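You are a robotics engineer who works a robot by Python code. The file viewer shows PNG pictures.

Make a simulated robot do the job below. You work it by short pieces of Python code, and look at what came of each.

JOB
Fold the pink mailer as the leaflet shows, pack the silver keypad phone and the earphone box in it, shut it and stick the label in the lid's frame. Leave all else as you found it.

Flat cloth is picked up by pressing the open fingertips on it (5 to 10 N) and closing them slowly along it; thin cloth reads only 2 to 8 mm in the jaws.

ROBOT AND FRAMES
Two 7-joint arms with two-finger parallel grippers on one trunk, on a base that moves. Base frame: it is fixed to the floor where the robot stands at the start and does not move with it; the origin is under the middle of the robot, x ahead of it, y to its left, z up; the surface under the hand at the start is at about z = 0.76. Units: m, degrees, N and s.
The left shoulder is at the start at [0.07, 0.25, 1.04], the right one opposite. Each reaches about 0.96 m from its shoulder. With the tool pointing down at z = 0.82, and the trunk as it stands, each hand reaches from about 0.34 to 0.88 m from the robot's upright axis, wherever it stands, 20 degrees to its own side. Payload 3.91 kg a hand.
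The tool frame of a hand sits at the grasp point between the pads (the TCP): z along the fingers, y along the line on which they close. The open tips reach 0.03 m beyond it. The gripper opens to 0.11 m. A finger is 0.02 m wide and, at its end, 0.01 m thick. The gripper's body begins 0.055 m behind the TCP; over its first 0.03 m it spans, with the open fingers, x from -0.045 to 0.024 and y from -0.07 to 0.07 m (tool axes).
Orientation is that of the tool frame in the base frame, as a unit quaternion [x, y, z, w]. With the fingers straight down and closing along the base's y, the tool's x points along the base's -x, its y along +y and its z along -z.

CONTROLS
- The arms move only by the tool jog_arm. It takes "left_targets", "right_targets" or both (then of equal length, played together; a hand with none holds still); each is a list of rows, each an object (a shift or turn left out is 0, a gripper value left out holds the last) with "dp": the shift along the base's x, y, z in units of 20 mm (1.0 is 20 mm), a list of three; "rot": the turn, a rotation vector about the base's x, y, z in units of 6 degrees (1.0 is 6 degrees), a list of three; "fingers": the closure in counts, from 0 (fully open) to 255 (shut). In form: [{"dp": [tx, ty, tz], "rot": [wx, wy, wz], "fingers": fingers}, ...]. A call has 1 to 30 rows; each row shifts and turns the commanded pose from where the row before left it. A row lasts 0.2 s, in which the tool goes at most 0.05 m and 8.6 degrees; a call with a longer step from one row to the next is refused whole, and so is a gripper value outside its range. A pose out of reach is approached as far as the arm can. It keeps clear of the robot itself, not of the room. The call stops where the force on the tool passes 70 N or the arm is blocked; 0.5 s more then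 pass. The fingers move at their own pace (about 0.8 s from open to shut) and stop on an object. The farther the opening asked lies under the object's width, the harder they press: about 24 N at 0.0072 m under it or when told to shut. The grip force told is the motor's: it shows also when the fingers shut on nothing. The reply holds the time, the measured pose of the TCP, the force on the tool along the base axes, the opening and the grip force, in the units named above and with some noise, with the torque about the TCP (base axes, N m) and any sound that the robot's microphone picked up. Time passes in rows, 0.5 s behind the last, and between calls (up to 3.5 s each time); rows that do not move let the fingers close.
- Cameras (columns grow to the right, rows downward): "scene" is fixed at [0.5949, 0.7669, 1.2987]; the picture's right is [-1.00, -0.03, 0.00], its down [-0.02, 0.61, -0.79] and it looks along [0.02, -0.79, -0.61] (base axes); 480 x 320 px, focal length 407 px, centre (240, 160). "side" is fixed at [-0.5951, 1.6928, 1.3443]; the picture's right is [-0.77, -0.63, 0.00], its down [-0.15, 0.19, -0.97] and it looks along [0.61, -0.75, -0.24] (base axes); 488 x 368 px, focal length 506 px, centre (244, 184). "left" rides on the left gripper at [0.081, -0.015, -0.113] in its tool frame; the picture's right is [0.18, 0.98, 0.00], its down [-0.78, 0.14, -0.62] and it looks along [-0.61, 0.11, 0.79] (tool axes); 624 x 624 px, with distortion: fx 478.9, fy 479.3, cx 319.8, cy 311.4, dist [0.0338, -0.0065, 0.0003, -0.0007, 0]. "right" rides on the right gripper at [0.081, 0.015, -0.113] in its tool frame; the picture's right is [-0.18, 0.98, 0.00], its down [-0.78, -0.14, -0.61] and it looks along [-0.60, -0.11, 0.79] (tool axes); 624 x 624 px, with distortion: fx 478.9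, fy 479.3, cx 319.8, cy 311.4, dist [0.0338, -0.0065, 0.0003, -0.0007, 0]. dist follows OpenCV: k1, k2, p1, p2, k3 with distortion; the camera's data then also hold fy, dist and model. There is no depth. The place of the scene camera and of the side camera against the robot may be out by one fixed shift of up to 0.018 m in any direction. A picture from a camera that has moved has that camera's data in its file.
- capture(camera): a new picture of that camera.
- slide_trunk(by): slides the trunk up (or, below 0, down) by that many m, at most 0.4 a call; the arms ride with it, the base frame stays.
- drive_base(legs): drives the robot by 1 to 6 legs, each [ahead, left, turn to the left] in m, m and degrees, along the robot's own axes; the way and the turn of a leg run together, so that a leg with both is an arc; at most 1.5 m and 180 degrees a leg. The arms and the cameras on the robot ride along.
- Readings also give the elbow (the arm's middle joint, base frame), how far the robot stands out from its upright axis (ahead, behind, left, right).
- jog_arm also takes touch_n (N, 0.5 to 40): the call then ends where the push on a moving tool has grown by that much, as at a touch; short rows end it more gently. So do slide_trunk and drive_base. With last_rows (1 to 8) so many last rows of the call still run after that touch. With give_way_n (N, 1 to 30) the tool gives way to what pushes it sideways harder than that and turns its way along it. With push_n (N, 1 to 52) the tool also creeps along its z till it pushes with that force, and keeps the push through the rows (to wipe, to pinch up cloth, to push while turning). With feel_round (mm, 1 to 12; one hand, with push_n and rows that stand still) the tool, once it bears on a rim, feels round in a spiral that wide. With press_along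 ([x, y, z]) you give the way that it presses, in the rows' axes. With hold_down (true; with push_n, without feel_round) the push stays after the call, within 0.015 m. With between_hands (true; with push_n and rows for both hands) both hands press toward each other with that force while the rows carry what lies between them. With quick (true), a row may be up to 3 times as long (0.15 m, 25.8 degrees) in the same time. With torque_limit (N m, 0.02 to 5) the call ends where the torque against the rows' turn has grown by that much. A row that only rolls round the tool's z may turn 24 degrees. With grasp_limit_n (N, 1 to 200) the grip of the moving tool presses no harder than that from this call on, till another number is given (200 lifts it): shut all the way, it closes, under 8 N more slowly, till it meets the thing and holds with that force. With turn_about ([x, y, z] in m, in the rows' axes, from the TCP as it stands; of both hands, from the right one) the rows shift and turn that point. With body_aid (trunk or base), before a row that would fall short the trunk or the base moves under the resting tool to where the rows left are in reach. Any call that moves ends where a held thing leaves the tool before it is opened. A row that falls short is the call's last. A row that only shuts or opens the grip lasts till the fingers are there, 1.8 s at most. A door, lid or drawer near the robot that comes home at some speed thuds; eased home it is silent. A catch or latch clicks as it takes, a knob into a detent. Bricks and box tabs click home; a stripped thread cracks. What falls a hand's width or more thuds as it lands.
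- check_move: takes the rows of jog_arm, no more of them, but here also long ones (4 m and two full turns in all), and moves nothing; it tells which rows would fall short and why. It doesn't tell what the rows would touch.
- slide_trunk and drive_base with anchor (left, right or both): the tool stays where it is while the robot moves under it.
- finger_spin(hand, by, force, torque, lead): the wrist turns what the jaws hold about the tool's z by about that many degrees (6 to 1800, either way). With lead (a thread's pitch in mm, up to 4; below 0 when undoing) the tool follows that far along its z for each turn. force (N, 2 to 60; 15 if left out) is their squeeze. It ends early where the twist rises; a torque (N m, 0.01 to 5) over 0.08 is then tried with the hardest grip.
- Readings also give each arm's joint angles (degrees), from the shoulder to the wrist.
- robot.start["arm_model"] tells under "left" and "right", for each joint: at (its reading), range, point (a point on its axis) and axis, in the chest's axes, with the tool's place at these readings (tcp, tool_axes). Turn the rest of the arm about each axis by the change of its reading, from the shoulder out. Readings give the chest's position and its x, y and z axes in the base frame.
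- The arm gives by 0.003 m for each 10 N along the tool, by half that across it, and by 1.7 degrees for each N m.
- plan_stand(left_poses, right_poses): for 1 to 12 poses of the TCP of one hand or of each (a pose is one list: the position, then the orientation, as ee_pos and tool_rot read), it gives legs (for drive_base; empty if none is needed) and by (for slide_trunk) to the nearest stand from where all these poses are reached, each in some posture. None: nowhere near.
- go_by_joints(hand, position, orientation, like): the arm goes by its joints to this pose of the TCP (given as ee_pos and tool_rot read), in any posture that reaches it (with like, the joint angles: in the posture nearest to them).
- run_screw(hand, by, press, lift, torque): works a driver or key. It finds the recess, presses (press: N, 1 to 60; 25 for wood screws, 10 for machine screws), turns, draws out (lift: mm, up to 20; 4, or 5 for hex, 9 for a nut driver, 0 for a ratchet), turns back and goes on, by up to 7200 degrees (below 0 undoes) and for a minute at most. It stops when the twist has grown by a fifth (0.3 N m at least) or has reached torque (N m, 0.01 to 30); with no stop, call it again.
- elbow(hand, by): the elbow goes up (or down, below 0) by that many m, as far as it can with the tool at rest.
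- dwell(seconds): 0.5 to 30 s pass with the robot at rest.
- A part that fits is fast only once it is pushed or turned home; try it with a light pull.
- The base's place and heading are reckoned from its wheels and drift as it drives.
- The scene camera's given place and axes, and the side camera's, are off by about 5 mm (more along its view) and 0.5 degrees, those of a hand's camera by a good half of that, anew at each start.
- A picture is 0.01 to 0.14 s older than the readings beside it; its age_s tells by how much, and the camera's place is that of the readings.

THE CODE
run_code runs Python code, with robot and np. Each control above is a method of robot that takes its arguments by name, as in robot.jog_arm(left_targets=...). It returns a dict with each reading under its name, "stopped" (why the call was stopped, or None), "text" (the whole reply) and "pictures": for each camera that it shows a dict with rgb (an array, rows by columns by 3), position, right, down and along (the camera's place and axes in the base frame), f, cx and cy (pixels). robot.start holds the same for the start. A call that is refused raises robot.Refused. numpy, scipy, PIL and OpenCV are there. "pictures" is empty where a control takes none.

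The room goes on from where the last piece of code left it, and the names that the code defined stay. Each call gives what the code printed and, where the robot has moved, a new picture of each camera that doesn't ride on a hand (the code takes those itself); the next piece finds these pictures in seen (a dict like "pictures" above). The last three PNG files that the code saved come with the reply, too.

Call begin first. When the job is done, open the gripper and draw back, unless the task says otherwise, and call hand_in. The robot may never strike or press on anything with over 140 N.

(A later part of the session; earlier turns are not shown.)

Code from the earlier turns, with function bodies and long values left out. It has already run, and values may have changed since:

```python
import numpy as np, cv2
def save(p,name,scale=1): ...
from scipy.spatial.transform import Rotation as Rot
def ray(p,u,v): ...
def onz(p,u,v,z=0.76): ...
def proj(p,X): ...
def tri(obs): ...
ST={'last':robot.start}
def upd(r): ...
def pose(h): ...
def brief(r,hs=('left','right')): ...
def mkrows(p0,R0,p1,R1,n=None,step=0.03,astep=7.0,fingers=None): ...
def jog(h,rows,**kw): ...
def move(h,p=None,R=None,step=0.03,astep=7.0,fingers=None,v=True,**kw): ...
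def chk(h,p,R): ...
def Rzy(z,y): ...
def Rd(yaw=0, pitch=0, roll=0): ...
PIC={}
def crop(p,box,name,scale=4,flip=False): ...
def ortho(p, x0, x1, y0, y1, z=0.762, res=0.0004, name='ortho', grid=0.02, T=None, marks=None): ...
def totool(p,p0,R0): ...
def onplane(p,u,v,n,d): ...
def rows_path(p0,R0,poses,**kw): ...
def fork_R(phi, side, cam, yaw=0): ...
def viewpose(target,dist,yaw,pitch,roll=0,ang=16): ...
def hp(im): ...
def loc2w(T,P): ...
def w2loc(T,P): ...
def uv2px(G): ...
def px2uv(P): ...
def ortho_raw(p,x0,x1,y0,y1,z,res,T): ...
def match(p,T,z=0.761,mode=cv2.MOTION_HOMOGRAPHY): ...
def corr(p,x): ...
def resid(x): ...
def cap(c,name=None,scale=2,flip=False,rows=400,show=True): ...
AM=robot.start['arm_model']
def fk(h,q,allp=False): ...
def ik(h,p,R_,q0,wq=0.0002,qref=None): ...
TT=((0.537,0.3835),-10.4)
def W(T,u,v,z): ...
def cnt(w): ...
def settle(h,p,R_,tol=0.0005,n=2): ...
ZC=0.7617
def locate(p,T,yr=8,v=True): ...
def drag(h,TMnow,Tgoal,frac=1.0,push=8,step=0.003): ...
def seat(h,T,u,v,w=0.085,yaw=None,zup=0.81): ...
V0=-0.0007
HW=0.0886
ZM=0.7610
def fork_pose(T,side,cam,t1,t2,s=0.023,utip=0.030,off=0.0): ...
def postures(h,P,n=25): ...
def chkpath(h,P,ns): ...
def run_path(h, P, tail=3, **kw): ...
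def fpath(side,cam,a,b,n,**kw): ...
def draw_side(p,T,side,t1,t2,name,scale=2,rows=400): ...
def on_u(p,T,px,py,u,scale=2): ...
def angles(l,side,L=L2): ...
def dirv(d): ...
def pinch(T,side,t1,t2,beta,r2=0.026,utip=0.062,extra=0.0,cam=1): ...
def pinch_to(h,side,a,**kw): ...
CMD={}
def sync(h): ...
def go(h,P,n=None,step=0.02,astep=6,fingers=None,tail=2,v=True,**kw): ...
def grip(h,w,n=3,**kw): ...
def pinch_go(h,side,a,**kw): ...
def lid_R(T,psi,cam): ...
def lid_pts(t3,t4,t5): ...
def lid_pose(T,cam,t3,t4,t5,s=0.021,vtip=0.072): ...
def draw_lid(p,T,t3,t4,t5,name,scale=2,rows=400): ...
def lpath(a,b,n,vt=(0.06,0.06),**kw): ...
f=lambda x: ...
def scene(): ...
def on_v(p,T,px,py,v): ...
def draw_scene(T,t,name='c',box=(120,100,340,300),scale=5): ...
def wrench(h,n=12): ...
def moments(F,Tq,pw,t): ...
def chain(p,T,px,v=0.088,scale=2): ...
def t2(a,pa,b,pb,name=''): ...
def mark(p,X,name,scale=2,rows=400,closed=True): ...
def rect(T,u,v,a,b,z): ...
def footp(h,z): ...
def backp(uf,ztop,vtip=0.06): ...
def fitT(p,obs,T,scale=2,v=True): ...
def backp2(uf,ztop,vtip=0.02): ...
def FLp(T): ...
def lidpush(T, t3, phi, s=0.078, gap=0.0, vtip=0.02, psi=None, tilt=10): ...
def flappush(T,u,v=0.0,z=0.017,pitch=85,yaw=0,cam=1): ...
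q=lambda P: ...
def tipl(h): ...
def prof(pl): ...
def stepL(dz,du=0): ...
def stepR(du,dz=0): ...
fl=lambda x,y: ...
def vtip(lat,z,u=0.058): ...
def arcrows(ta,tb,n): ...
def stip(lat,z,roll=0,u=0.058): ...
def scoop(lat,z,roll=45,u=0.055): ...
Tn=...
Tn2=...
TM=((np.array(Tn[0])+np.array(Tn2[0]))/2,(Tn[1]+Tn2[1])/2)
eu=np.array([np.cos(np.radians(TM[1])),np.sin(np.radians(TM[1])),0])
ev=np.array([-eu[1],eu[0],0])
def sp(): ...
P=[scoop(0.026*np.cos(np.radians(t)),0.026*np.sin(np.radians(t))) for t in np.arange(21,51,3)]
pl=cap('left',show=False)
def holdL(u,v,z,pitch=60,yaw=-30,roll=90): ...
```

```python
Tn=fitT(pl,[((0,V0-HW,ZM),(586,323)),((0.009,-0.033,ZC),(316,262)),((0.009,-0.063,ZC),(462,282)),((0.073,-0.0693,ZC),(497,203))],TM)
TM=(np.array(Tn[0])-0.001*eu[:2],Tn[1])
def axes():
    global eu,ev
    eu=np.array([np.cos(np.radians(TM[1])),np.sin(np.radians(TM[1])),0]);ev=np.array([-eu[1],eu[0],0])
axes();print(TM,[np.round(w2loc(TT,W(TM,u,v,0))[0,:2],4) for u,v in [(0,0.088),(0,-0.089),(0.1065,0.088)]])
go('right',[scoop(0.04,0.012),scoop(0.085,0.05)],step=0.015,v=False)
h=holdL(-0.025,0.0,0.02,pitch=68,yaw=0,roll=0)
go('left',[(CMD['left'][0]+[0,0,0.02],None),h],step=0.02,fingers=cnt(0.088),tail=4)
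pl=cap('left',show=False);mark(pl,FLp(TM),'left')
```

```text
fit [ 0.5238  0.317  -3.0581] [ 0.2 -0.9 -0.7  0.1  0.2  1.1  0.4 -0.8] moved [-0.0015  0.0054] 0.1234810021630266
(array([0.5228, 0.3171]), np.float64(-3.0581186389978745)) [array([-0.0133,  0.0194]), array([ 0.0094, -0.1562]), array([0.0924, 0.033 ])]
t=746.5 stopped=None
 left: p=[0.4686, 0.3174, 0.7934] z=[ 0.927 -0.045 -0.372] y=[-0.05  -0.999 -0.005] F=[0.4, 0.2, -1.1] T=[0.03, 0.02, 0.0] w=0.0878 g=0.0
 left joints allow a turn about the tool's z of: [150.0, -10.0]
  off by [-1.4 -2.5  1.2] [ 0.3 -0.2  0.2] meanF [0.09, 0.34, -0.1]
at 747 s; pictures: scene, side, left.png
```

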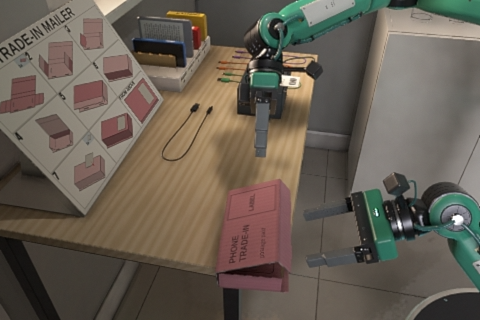

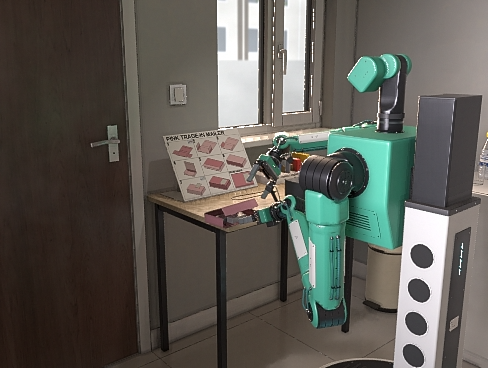

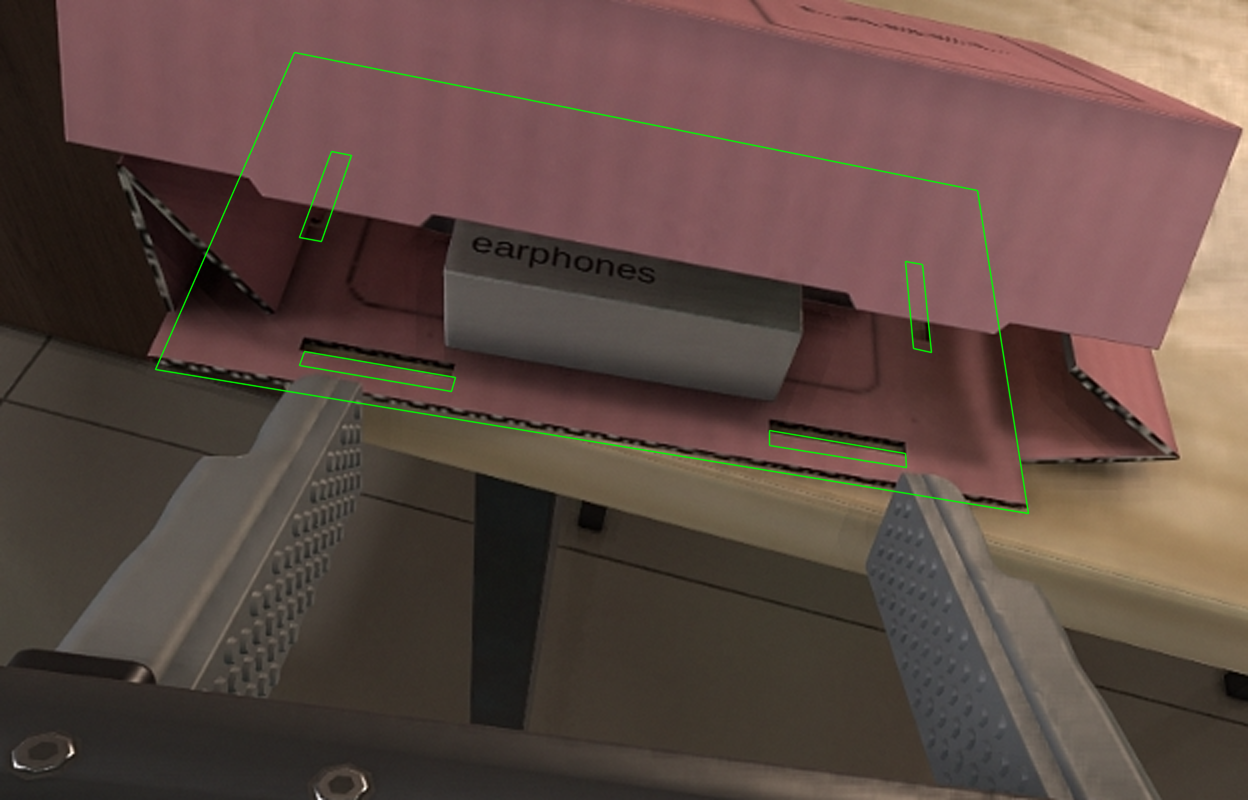

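```python
TM=fitT(pl,[((0,V0-HW,ZM),(1026,507)),((0,V0+HW,ZM),(149,356)),((0.009,-0.033,ZC),(770,426)),((0.009,-0.063,ZC),(906,448)),((0.009,0.033,ZC),(452,369)),((0.009,0.063,ZC),(303,345))],TM);axes()
go('left',[holdL(-0.01,0.001,0.016,pitch=68,yaw=0,roll=0),holdL(0.028,0.001,0.015,pitch=68,yaw=0,roll=0)],step=0.008,tail=3,touch_n=3)
print(tipl('left'))
r=jog('left',[{'dp':[0,0,-0.05]}]*10,touch_n=2);print(tipl('left'),r['stopped'])
p,R_=pose('left');l=w2loc(TM,p)[0]
Tg=(W(TT,0.014,-0.092,0)[:2],-9.0)
pb=W(Tg,*l);Rb=Rot.from_euler('z',Tg[1]-TM[1],degrees=True)*R_
print(pb-p)
rows=mkrows(p,R_,pb,Rb,step=0.002,astep=0.5)
r=jog('left',[{}]*6+rows+[{}]*2,push_n=4.5,press_along=[0,0,-1]);brief(r,['left'])
p2,R2=pose('left');yaw=TM[1]+(R2*R_.inv()).as_rotvec(degrees=True)[2];TM=((p2-Rot.from_euler('z',yaw,degrees=True).apply(l))[:2],yaw);axes()
pl=cap('left',show=False);mark(pl,FLp(TM),'left');print(TM)
```

```text
fit [ 0.5258  0.3176 -3.4466] [-1.9 -1.   4.6  0.6 -2.   0.4 -2.   1.1  0.4  1.5 -0.4  0. ] moved [0.003  0.0007] -0.3885094596767593
t=749.5 stopped=None
 left: p=[0.5238, 0.3169, 0.7889] z=[ 0.927 -0.054 -0.372] y=[-0.06  -0.998 -0.004] F=[0.2, -1.2, 0.0] T=[-0.01, -0.03, 0.0] w=0.0878 g=0.1
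 left joints allow a turn about the tool's z of: [140.0, -10.0]
  off by [-2.2 -1.7  1.7] [ 0.2 -0.2  0. ] meanF [0.08, -0.22, -0.12]
[ 0.0259 -0.0008  0.0167]
[ 0.0282 -0.0006  0.0113] stopped in row 9 (left hand): the force on the tool changed by as much as was asked; the commanded pose now lies on the row's line, as far along as the tool got
[ 0.0083 -0.0272 -0.    ]
t=756.6 stopped=None
 left: p=[0.5349, 0.2892, 0.7823] z=[ 0.92  -0.145 -0.365] y=[-0.156 -0.988 -0.001] F=[0.6, -0.2, 4.6] T=[-0.05, -0.15, 0.01] w=0.0878 g=0.0
 left joints allow a turn about the tool's z of: [140.0, -10.0]
(array([0.5347, 0.2898]), np.float64(-8.949222272061393))
at 757 s; pictures: scene, side, left.png
```

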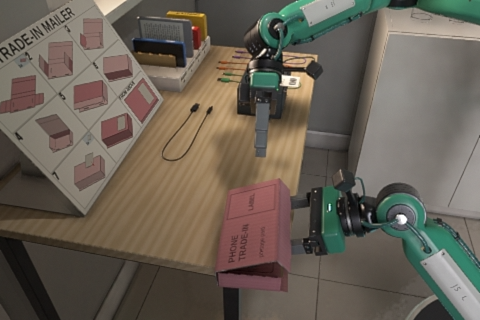

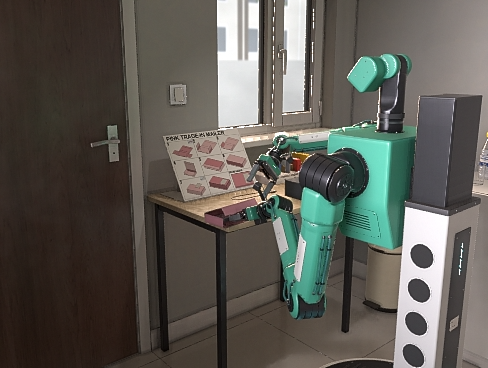

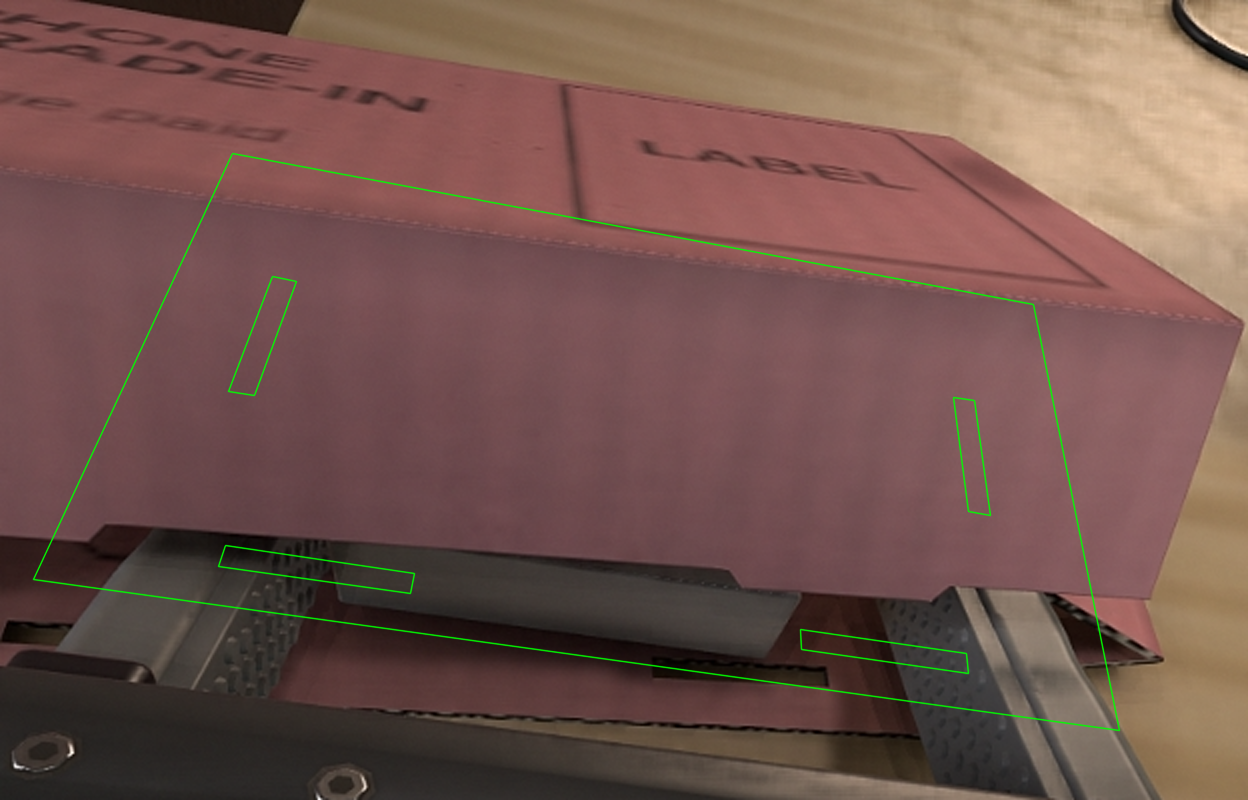

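```python
TM=(np.array([0.5258,0.3176]),-3.4466);axes()
sync('left');p,R_=CMD['left'];d=R_.apply([0,0,1]);d[2]=0;d/=np.linalg.norm(d)
go('left',(p+[0,0,0.004]+0.002*ev,R_),n=2,tail=2,v=False)
go('left',(p+[0,0,0.006]+0.004*ev-0.06*d,R_),step=0.01,tail=2,v=False)
go('left',(W(TM,-0.075,0.0,0.765),fork_R(90,1,1,TM[1])),step=0.02,tail=4,fingers=0)
pl=cap('left',show=False);mark(pl,FLp(TM),'left')
```

```text
t=761.6 stopped=None
 left: p=[0.4516, 0.3234, 0.7636] z=[ 0.998 -0.064 -0.006] y=[-0.064 -0.998 -0.001] F=[0.0, 0.1, -0.7] T=[0.01, 0.04, 0.01] w=0.1098 g=0.1
 left joints allow a turn about the tool's z of: [110.0, -40.0]
  off by [ 0.7  1.3 -1.4] [ 0.1  0.3 -0.2] meanF [-0.05, 0.14, 0.12]
at 762 s; pictures: scene, side, left.png
```

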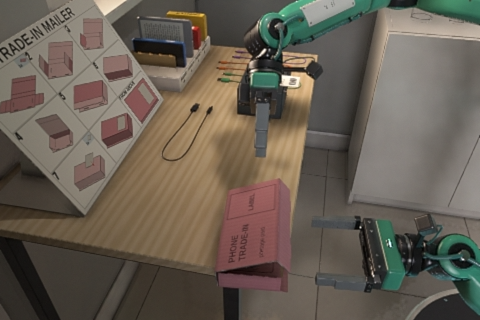

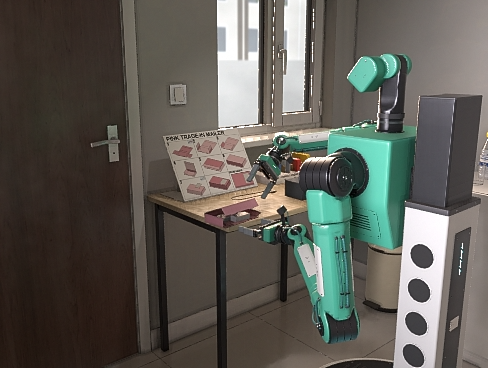

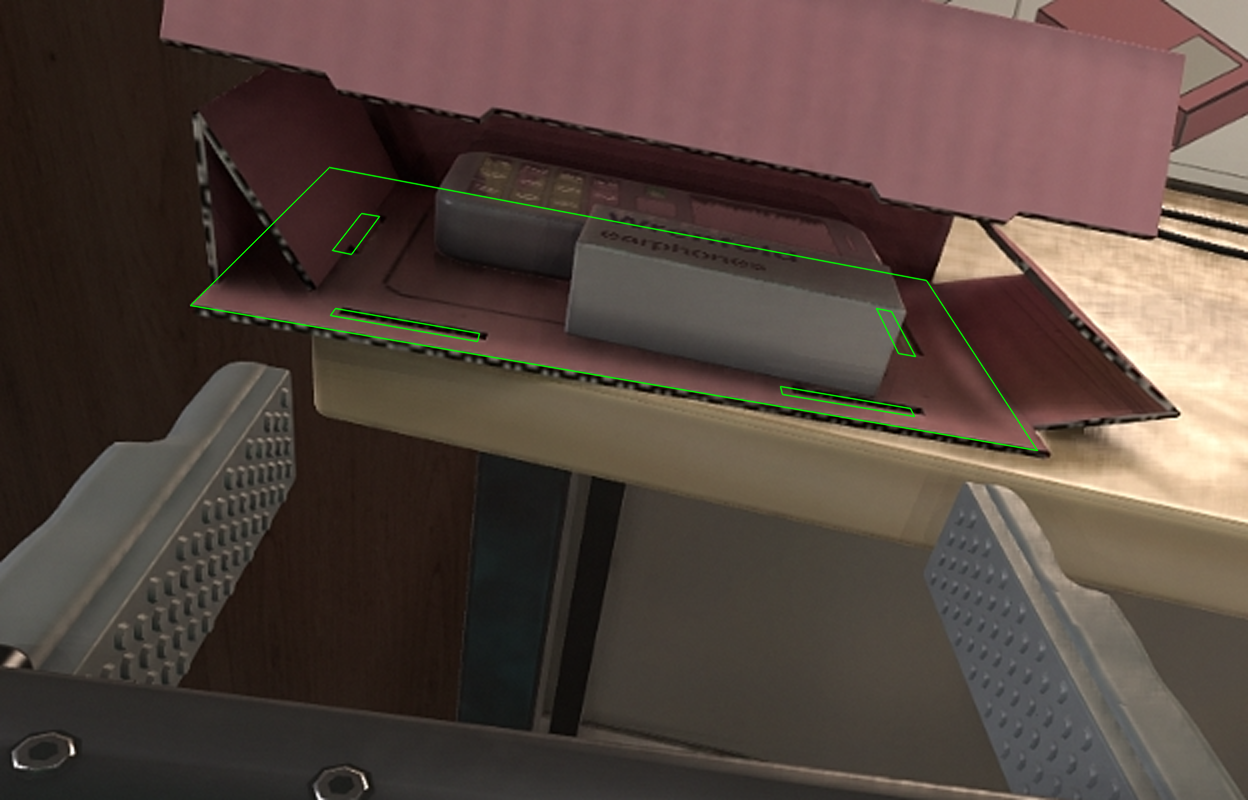

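```python
TM=fitT(pl,[((0,V0-HW,ZM),(1048,455)),((0,V0+HW,ZM),(194,309)),((0.009,-0.063,ZC),(922,411)),((0.009,0.033,ZC),(487,337)),((0.009,0.063,ZC),(340,312))],TM);axes()
print(angles(on_u(pl,TM,1025,270,0.0147),-1),on_u(pl,TM,1177,412,0.0115))
kw=dict(pitch=65,yaw=-20,roll=-90)
chkpath('left',[holdL(-0.035,0.06,0.02,**kw),holdL(0.026,0.038,0.009,**kw)],[16,3])
go('left',holdL(-0.035,0.058,0.018,**kw),step=0.02,fingers=255,tail=4,v=False)
go('left',holdL(0.026,0.038,0.0135,**kw),step=0.008,tail=2,touch_n=3);print(tipl('left'))
r=jog('left',[{'dp':[0,0,-0.05]}]*10,touch_n=2);print(tipl('left'),r['stopped'])
r=jog('left',[{}]*8,push_n=6.5,press_along=[0,0,-1],hold_down=True);brief(r,['left'])
pl=cap('left',show=False);mark(pl,FLp(TM),'left');pr_=cap('right',show=False);draw_side(pr_,TM,-1,30,137,'right')
```

```text
fit [ 0.5253  0.316  -3.5717] [-2.   0.2  2.5  0.7 -1.1  1.6 -0.7  1.1  0.1  0.7] moved [-0.0004 -0.0017] -0.12505911793931768
[ 51.3 116.2] [ 0.0115 -0.1197  0.01  ]
19 every row is in reach
t=768.8 stopped=None
 left: p=[0.5298, 0.3618, 0.7852] z=[ 0.829 -0.366 -0.422] y=[ 0.388 -0.166  0.907] F=[-0.2, 0.1, 0.8] T=[-0.02, 0.02, -0.01] w=0.0 g=18.2
 left joints allow a turn about the tool's z of: [210.0, 0.0]
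  off by [ 1.1 -1.3 -2. ] [-0.3  0.1 -0.1] meanF [0.5, -0.3, 0.0]
[0.0272 0.0366 0.0115]
[0.026  0.0374 0.009 ] stopped in row 6 (left hand): the force on the tool changed by as much as was asked; the commanded pose now lies on the row's line, as far along as the tool got
t=772.2 stopped=None
 left: p=[0.529, 0.363, 0.7825] z=[ 0.83  -0.368 -0.418] y=[ 0.384 -0.165  0.908] F=[-1.1, -0.5, 5.7] T=[-0.06, -0.14, 0.01] w=0.0 g=17.8
 left joints allow a turn about the tool's z of: [210.0, 0.0]
at 772 s; pictures: scene, side, left.png, right.png
```

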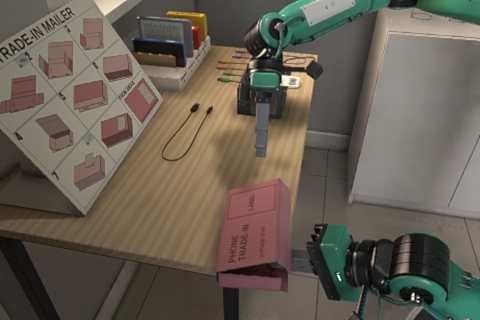

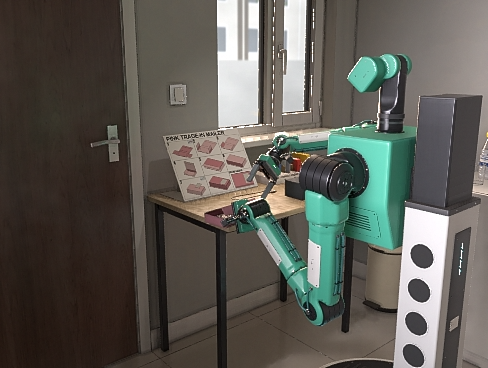

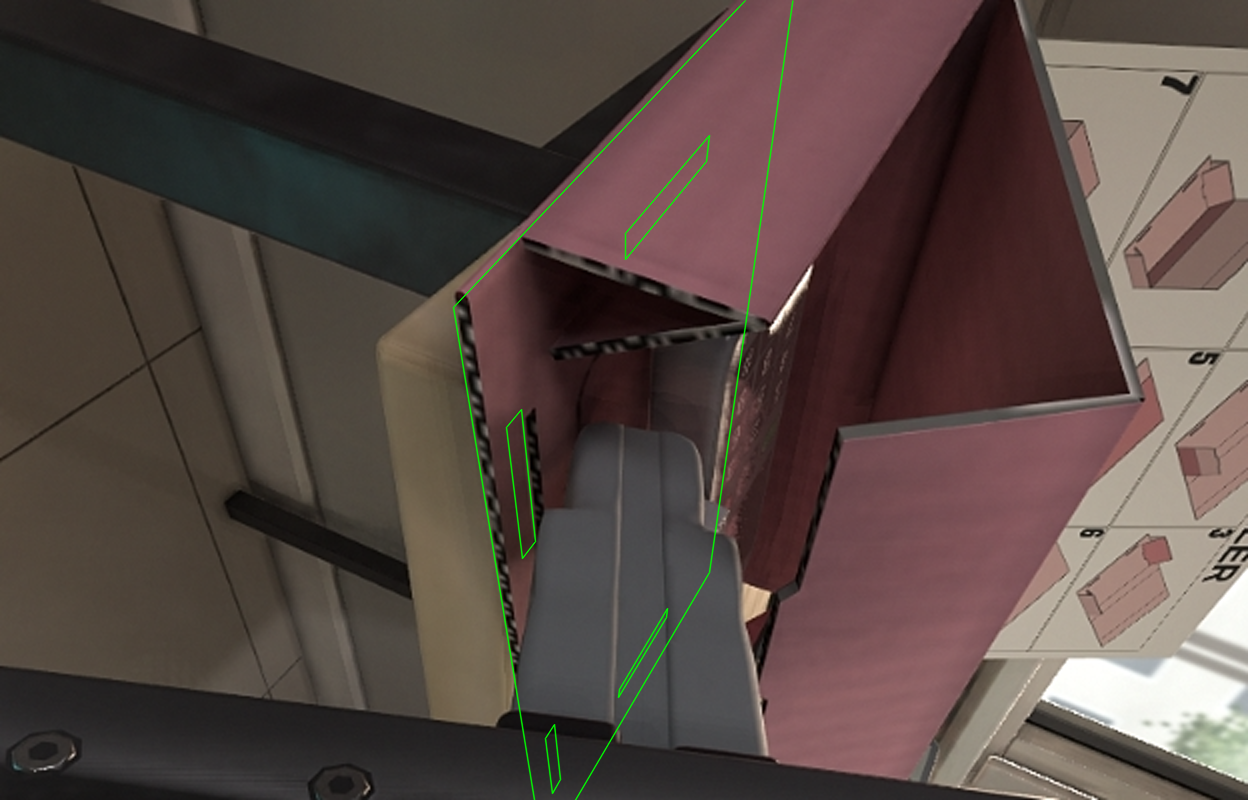

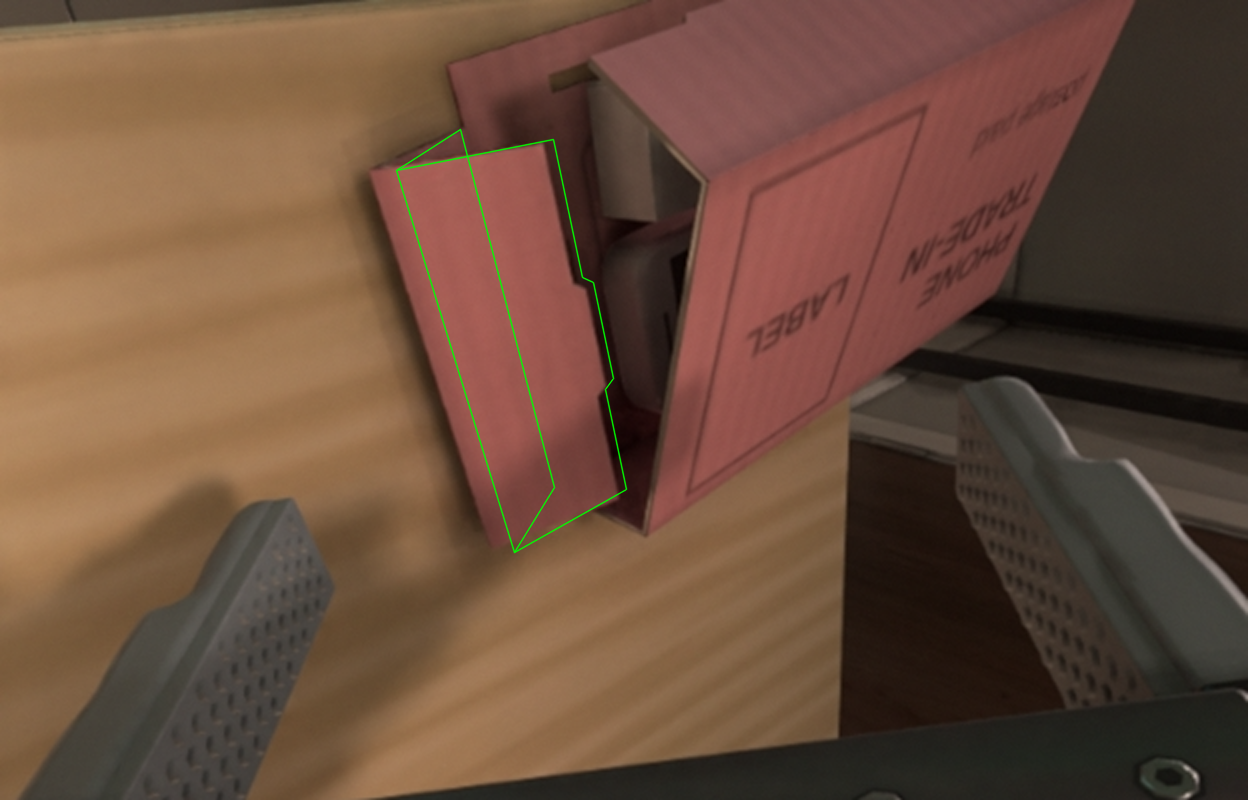

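```python
go('right',scoop(0.042,0.016),step=0.015,tail=2,v=False)
go('right',scoop(0.035,0.0085),n=3,tail=3,v=False);print(sp(),ST['last']['right_mean force'])
go('right',scoop(0.0265,0.0088),n=5,tail=2,v=False);print(sp(),ST['last']['right_mean force'])
P=[scoop(0.026*np.cos(np.radians(t))+0.0005,0.026*np.sin(np.radians(t))) for t in np.arange(23,57,3)]
go('right',P,step=0.01,tail=3,v=False);print(sp(),ST['last']['right_mean force'],ST['last']['left_mean force'])
pr_=cap('right',show=False);draw_side(pr_,TM,-1,55,137,'right')
```

```text
[ 0.0556 -0.0369  0.0092] [0.42, 0.1, 0.16]
[ 0.0563 -0.0288  0.0086] [-0.26, -2.46, 0.24]
[ 0.0555 -0.0185  0.0245] [-0.31, -4.17, 3.53] [-1.1, 2.15, 6.23]
at 779 s; pictures: scene, side, right.png
```

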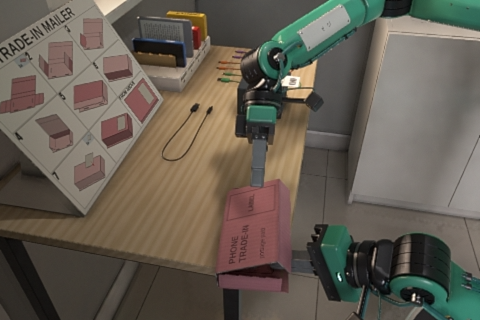

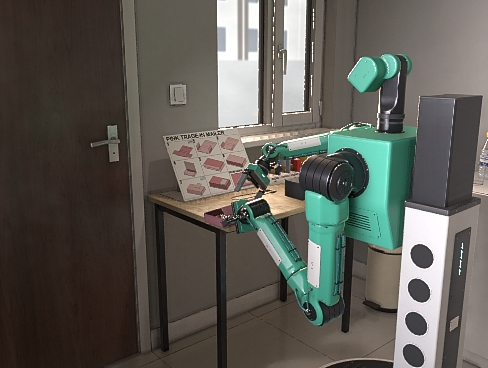

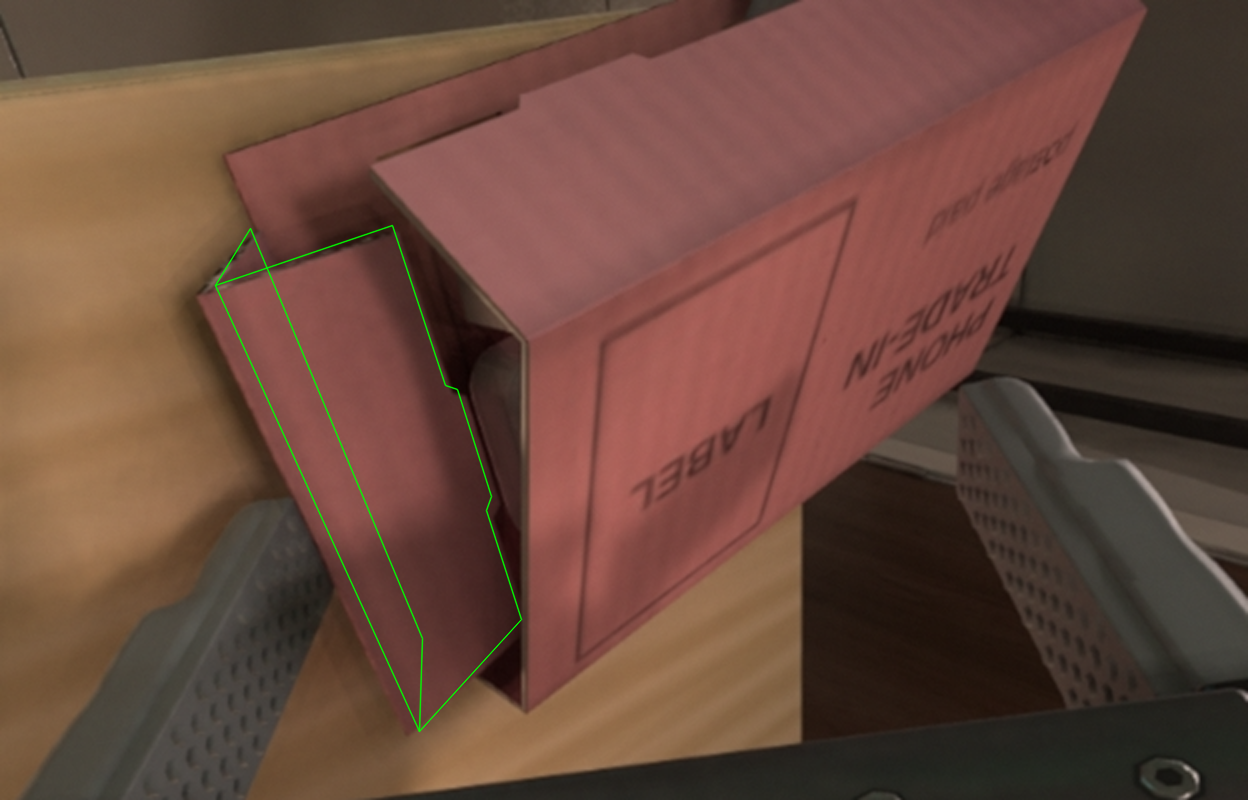

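```python
P=[scoop(0.0292*np.cos(np.radians(t))+0.0005,0.0292*np.sin(np.radians(t))) for t in np.arange(54,72,3)]
go('right',P,step=0.01,tail=3,v=False);print(sp(),ST['last']['right_mean force'],ST['last']['left_mean force'])
P=[scoop(0.0292*np.cos(np.radians(t))+0.0005,0.0292*np.sin(np.radians(t))) for t in np.arange(72,88,3)]
go('right',P,step=0.01,tail=5,v=False);print(sp(),ST['last']['right_mean force'],ST['last']['left_mean force'])
pr_=cap('right',show=False);draw_side(pr_,TM,-1,85,137,'a')
go('right',[scoop(0.02,0.03),scoop(0.05,0.05)],step=0.01,tail=3,v=False)
pr_=cap('right',show=False);draw_side(pr_,TM,-1,67,137,'right')
```

```text
[ 0.0566 -0.0134  0.027 ] [1.42, -1.78, 1.44] [-1.27, 1.88, 5.73]
[ 0.0548 -0.0048  0.0315] [1.77, -2.04, 2.96] [-0.77, 1.21, 5.88]
at 786 s; pictures: scene, side, a.png, right.png
```

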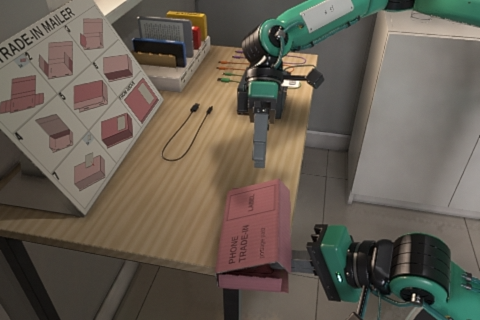

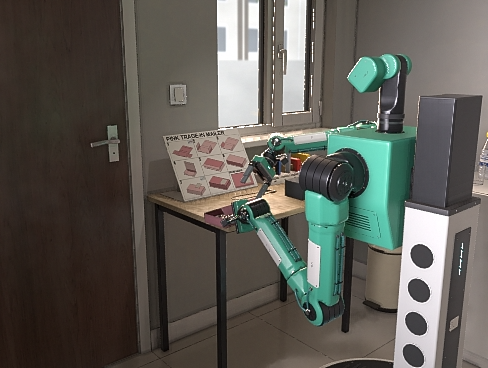

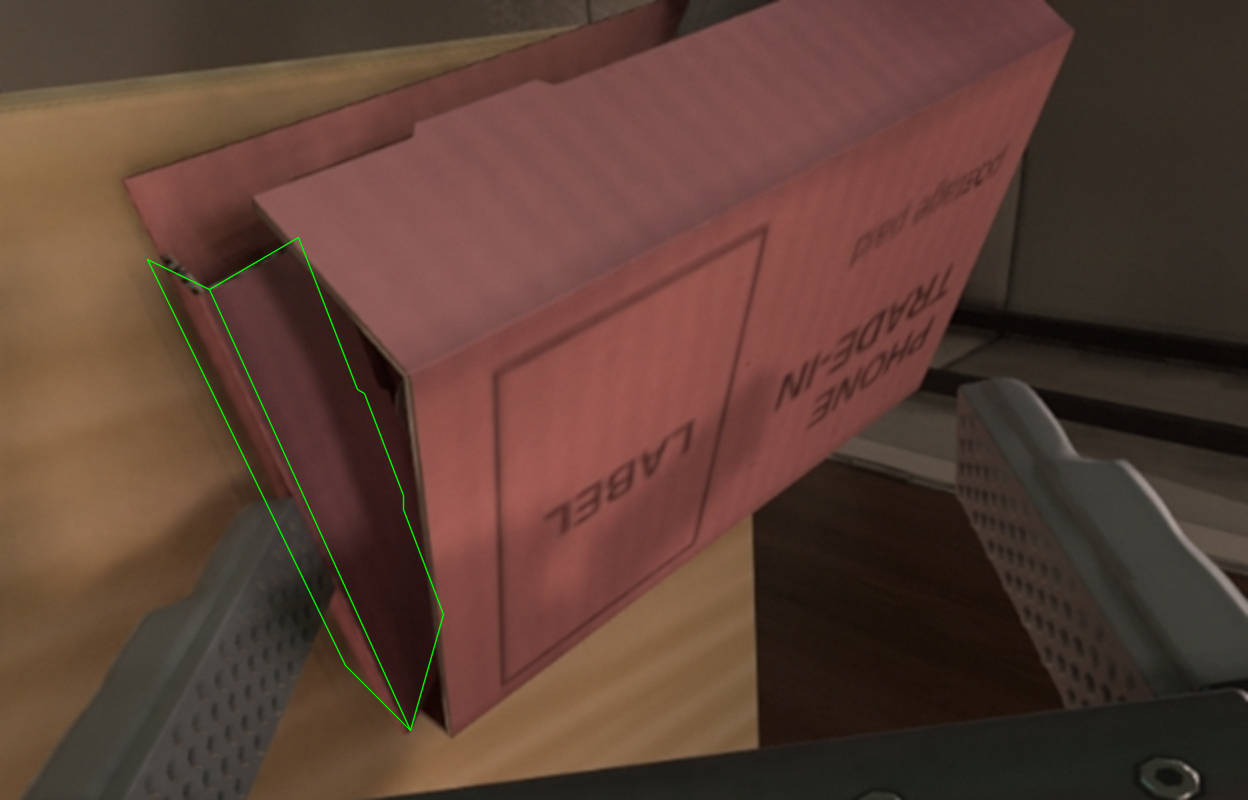

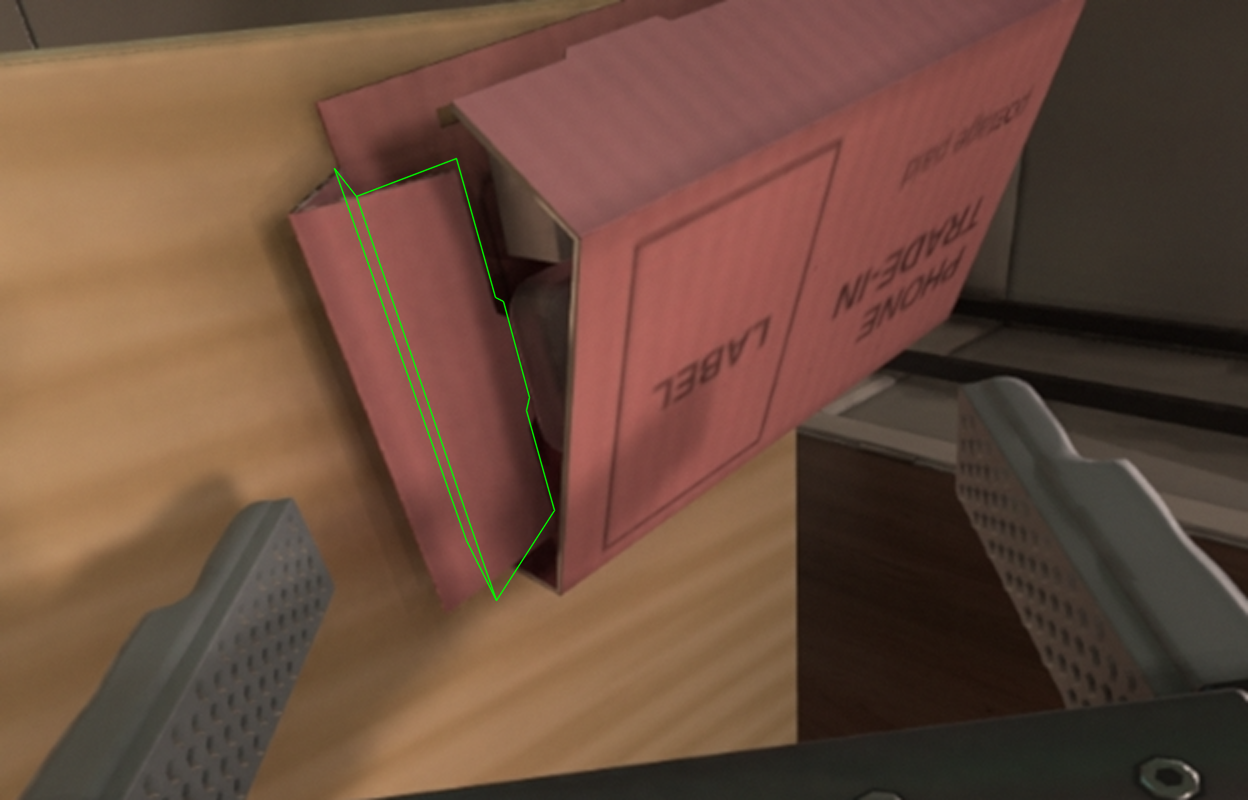

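```python
for a in [(48,137,30,0.012),(48,137,30,0.016),(65,137,47,0.017),(80,137,60,0.0205),(92,147,75,0.0205)]:
    print(a,np.round(pinch(TM,-1,*a,utip=0.058,extra=0.008)[2:],4))
go('right',[scoop(0.07,0.13),(W(TM,-0.10,-0.2,0.95),Rd(TM[1],30,20))],step=0.03,tail=2)
print(ST['last']['right_joint angles'],ST['last']['right_elbow'])
print([ (j['range']) for j in robot.start['arm_model']['right']['joints']] if 'joints' in robot.start['arm_model']['right'] else robot.start['arm_model']['right'].keys())
```

```text
(48, 137, 30, 0.012) [0.0181 0.0113 0.0051]
(48, 137, 30, 0.016) [0.0209 0.0152 0.0023]
(65, 137, 47, 0.017) [0.0216 0.0161 0.0068]
(80, 137, 60, 0.0205) [0.0244 0.02   0.0067]
(92, 147, 75, 0.0205) [0.0212 0.0206 0.0096]
t=788.2 stopped=None
 right: p=[0.415, 0.1204, 0.9482] z=[ 0.523  0.259 -0.812] y=[0.063 0.938 0.34 ] F=[1.2, 0.1, 0.4] T=[-0.04, -0.02, 0.06] w=0.1097 g=0.1
 right joints allow a turn about the tool's z of: [270.0, -90.0]
  off by [ 2.  -2.2 -1.8] [-0.1 -0.3 -0.4] meanF [-0.27, -0.32, 0.11]
[125.1, 47.8, -118.2, 130.6, -101.9, 49.5, -91.2] [0.1459, -0.2477, 1.193]
dict_keys(['at', 'range', 'point', 'axis', 'slides', 'tcp', 'tool_axes'])
at 788 s; pictures: scene, side
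```

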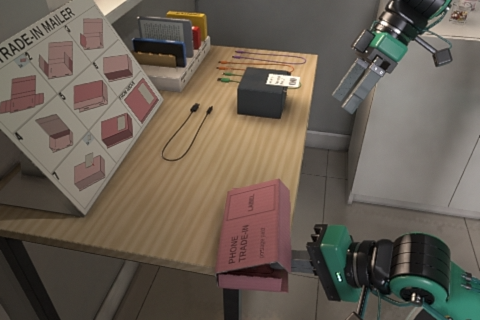

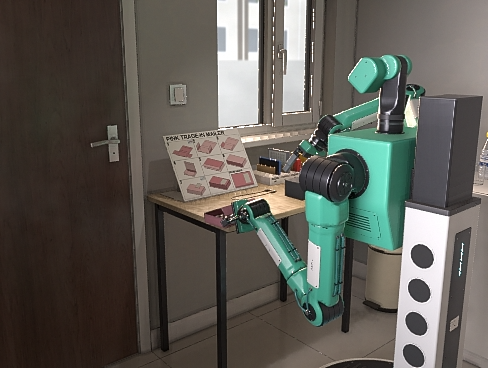

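```python
lo,hi=np.array(AM['right']['range']).T;print(np.c_[lo,hi].T)
rng=np.random.default_rng(0)
PA=pinch(TM,-1,48,137,30,0.014,utip=0.058)[:2];PB=pinch(TM,-1,92,147,75,0.0205,utip=0.058)[:2]
PS=(W(TM,-0.09,-0.16,0.84),fork_R(50,-1,1,TM[1]))
out=[]
for i in range(40):
    q0=lo+(hi-lo)*rng.uniform(0.1,0.9,7)
    q,e=ik('right',*PS,q0)
    if e>0.01: continue
    qa,ea=ik('right',*PA,q);qb,eb=ik('right',*PB,qa)
    m=min(np.min(np.minimum(x-lo,hi-x)) for x in (q,qa,qb))
    out.append((m,q,qa,qb,ea+eb,fk('right',q,True)[2][3],fk('right',qb,True)[2][3]))
for o in sorted(out,key=lambda o:-o[0])[:14]: print(round(o[0]),np.round(o[1]),np.round(o[3]),round(o[4],3),np.round(o[5],2),np.round(o[6],2))
```

```text
[[ -66.  -23. -147.    2. -164. -115. -172.]
 [ 170.  147.  147.  144.  164.  115.  172.]]
13 [ 26.  32. -63. 131. 137.  72. 110.] [ 38.  20. -70. 104. 137.  67.  96.] 0.0 [ 0.09 -0.15  0.73] [ 0.18 -0.08  0.75]
13 [  9.  21. -45. 131. 136.  58.  93.] [ 23.  11. -52. 104. 131.  54.  81.] 0.0 [ 0.01 -0.07  0.67] [ 0.11 -0.02  0.68]
13 [ -2.   7. -32. 131. 141.  46.  76.] [ 12.  -1. -36. 104. 129.  40.  66.] 0.0 [-0.04  0.03  0.64] [0.06 0.07 0.65]
13 [  8.  20. -44. 131. 137.  57.  92.] [ 22.  11. -51. 104. 131.  53.  81.] 0.0 [ 0.01 -0.06  0.67] [ 0.11 -0.01  0.68]
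13 [  3.  14. -38. 131. -42. -51. -95.] [  17.    6.  -44.  104.  -51.  -47. -106.] 0.0 [-0.02 -0.02  0.65] [0.08 0.02 0.66]
13 [   0.   10.  -34.  131.  -41.  -48. -101.] [  13.    2.  -39.  104.  -51.  -42. -111.] 0.0 [-0.04  0.01  0.64] [0.06 0.06 0.66]
13 [  1.  11. -35. 131. -41. -49. -99.] [  14.    3.  -40.  104.  -51.  -44. -110.] 0.0 [-0.03  0.    0.65] [0.07 0.05 0.66]
13 [ 53.  37. -91. 131. -37. -87. -52.] [ 61.  22. -97. 104. -32. -81. -65.] 0.0 [ 0.18 -0.19  0.84] [ 0.26 -0.11  0.86]
13 [  1.  12. -36. 131. -41. -49. -98.] [  15.    4.  -41.  104.  -51.  -44. -109.] 0.0 [-0.03 -0.    0.65] [0.07 0.04 0.66]
13 [ 28.  33. -64. 131. -43. -73. -69.] [ 40.  20. -72. 104. -43. -68. -83.] 0.0 [ 0.09 -0.15  0.74] [ 0.18 -0.08  0.75]
13 [  6.  17. -41. 131. -43. -54. -91.] [  20.    9.  -47.  104.  -50.  -50. -103.] 0.0 [-0.01 -0.04  0.66] [0.1  0.01 0.67]
13 [ 45.  37. -83. 131. -39. -83. -57.] [ 54.  22. -89. 104. -36. -77. -71.] 0.0 [ 0.15 -0.19  0.81] [ 0.24 -0.11  0.82]
13 [  72.   34. -110.  131.  -31.  -97.  -38.] [  76.   18. -115.  104.  -22.  -88.  -51.] 0.0 [ 0.24 -0.19  0.93] [ 0.31 -0.09  0.94]
3 [  -8.   -5.  -25.  131.  -31.  -37. -122.] [   5.  -12.  -25.  104.  -47.  -29. -131.] 0.0 [-0.07  0.12  0.64] [0.02 0.16 0.65]
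at 788 s; pictures: none, as the robot has not moved
```

```python
qg,e=ik('right',*PS,[45,37,-83,131,-39,-83,-57]);q0=np.array(ST['last']['right_joint angles'])
pts=[]
for s in np.linspace(0,1,9):
    p_,R_,pp=fk('right',q0+(qg-q0)*s,True);tip=p_+R_.apply([0,0,0.03]);pts.append(w2loc(TT,tip)[0]);print(np.round(pts[-1],3),np.round(w2loc(TT,pp[3])[0],2))
pts=np.array(pts)
if (pts[:,0]<-0.02).all() or (pts[pts[:,0]>=-0.02][:,2]>0.92).all():
    r=upd(robot.go_by_joints(hand='right',position=list(PS[0]),orientation=list(PS[1].as_quat()),like=list(qg)));brief(r);print(r['right_joint angles'])
    CMD['right']=pose('right')
```

```text
[-0.063 -0.269  0.927] [-0.27 -0.69  1.2 ]
[-0.111 -0.189  0.907] [-0.24 -0.68  1.16]
[-0.151 -0.127  0.919] [-0.22 -0.67  1.11]
[-0.167 -0.088  0.95 ] [-0.21 -0.67  1.06]
[-0.156 -0.076  0.981] [-0.2  -0.66  1.01]
[-0.121 -0.09   0.994] [-0.21 -0.65  0.96]
[-0.077 -0.125  0.974] [-0.22 -0.64  0.91]
[-0.044 -0.176  0.92 ] [-0.24 -0.64  0.86]
[-0.04  -0.235  0.84 ] [-0.27 -0.63  0.81]
t=791.7 stopped=None
 left: p=[0.5292, 0.3642, 0.7838] z=[ 0.833 -0.368 -0.414] y=[ 0.38  -0.165  0.91 ] F=[2.6, 0.0, 6.6] T=[-0.12, -0.22, -0.01] w=0.0 g=18.2
 right: p=[0.4256, 0.1621, 0.839] z=[ 0.998 -0.063 -0.002] y=[-0.049 -0.764 -0.643] F=[-0.9, 0.0, 0.1] T=[0.04, 0.01, -0.02] w=0.1097 g=0.1
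[47.6, 37.0, -85.9, 131.1, -39.5, -85.2, -55.1]
at 792 s; pictures: scene, side
```

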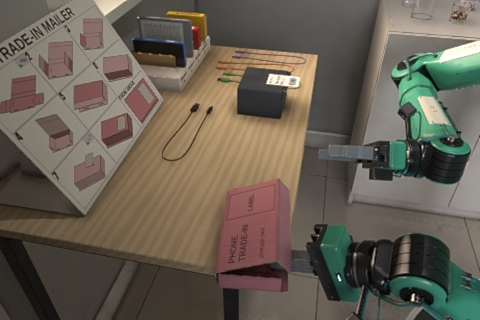

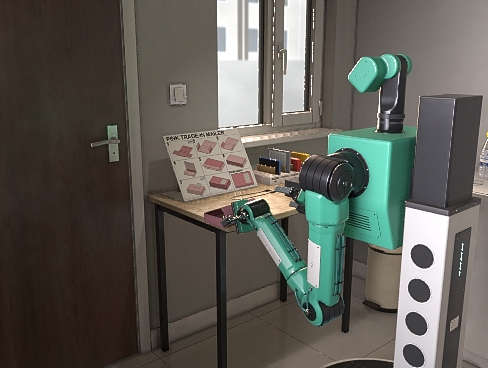

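```python
p_,R_,w,r1,low=pinch(TM,-1,48,137,34,0.013,utip=-0.015,extra=0.012)
go('right',[(p_-0.03*eu+[0,0,0.01],R_),(p_,R_)],step=0.02,fingers=cnt(0.04),tail=4)
pr_=cap('right',show=False);draw_side(pr_,TM,-1,48,137,'right');mark(pr_,FLp(TM),'a')
```

```text
t=793.7 stopped=None
 right: p=[0.4694, 0.2081, 0.7877] z=[ 0.998 -0.068 -0.004] y=[-0.042 -0.559 -0.828] F=[-6.6, -0.3, 2.3] T=[-0.04, 0.11, -0.16] w=0.0402 g=0.2
 right joints allow a turn about the tool's z of: [260.0, -190.0]
  off by [-4.2 -1.9  1.5] [-0.1  0.2 -0.3] meanF [-6.97, -0.57, 2.62]
at 794 s; pictures: scene, side, right.png, a.png
```

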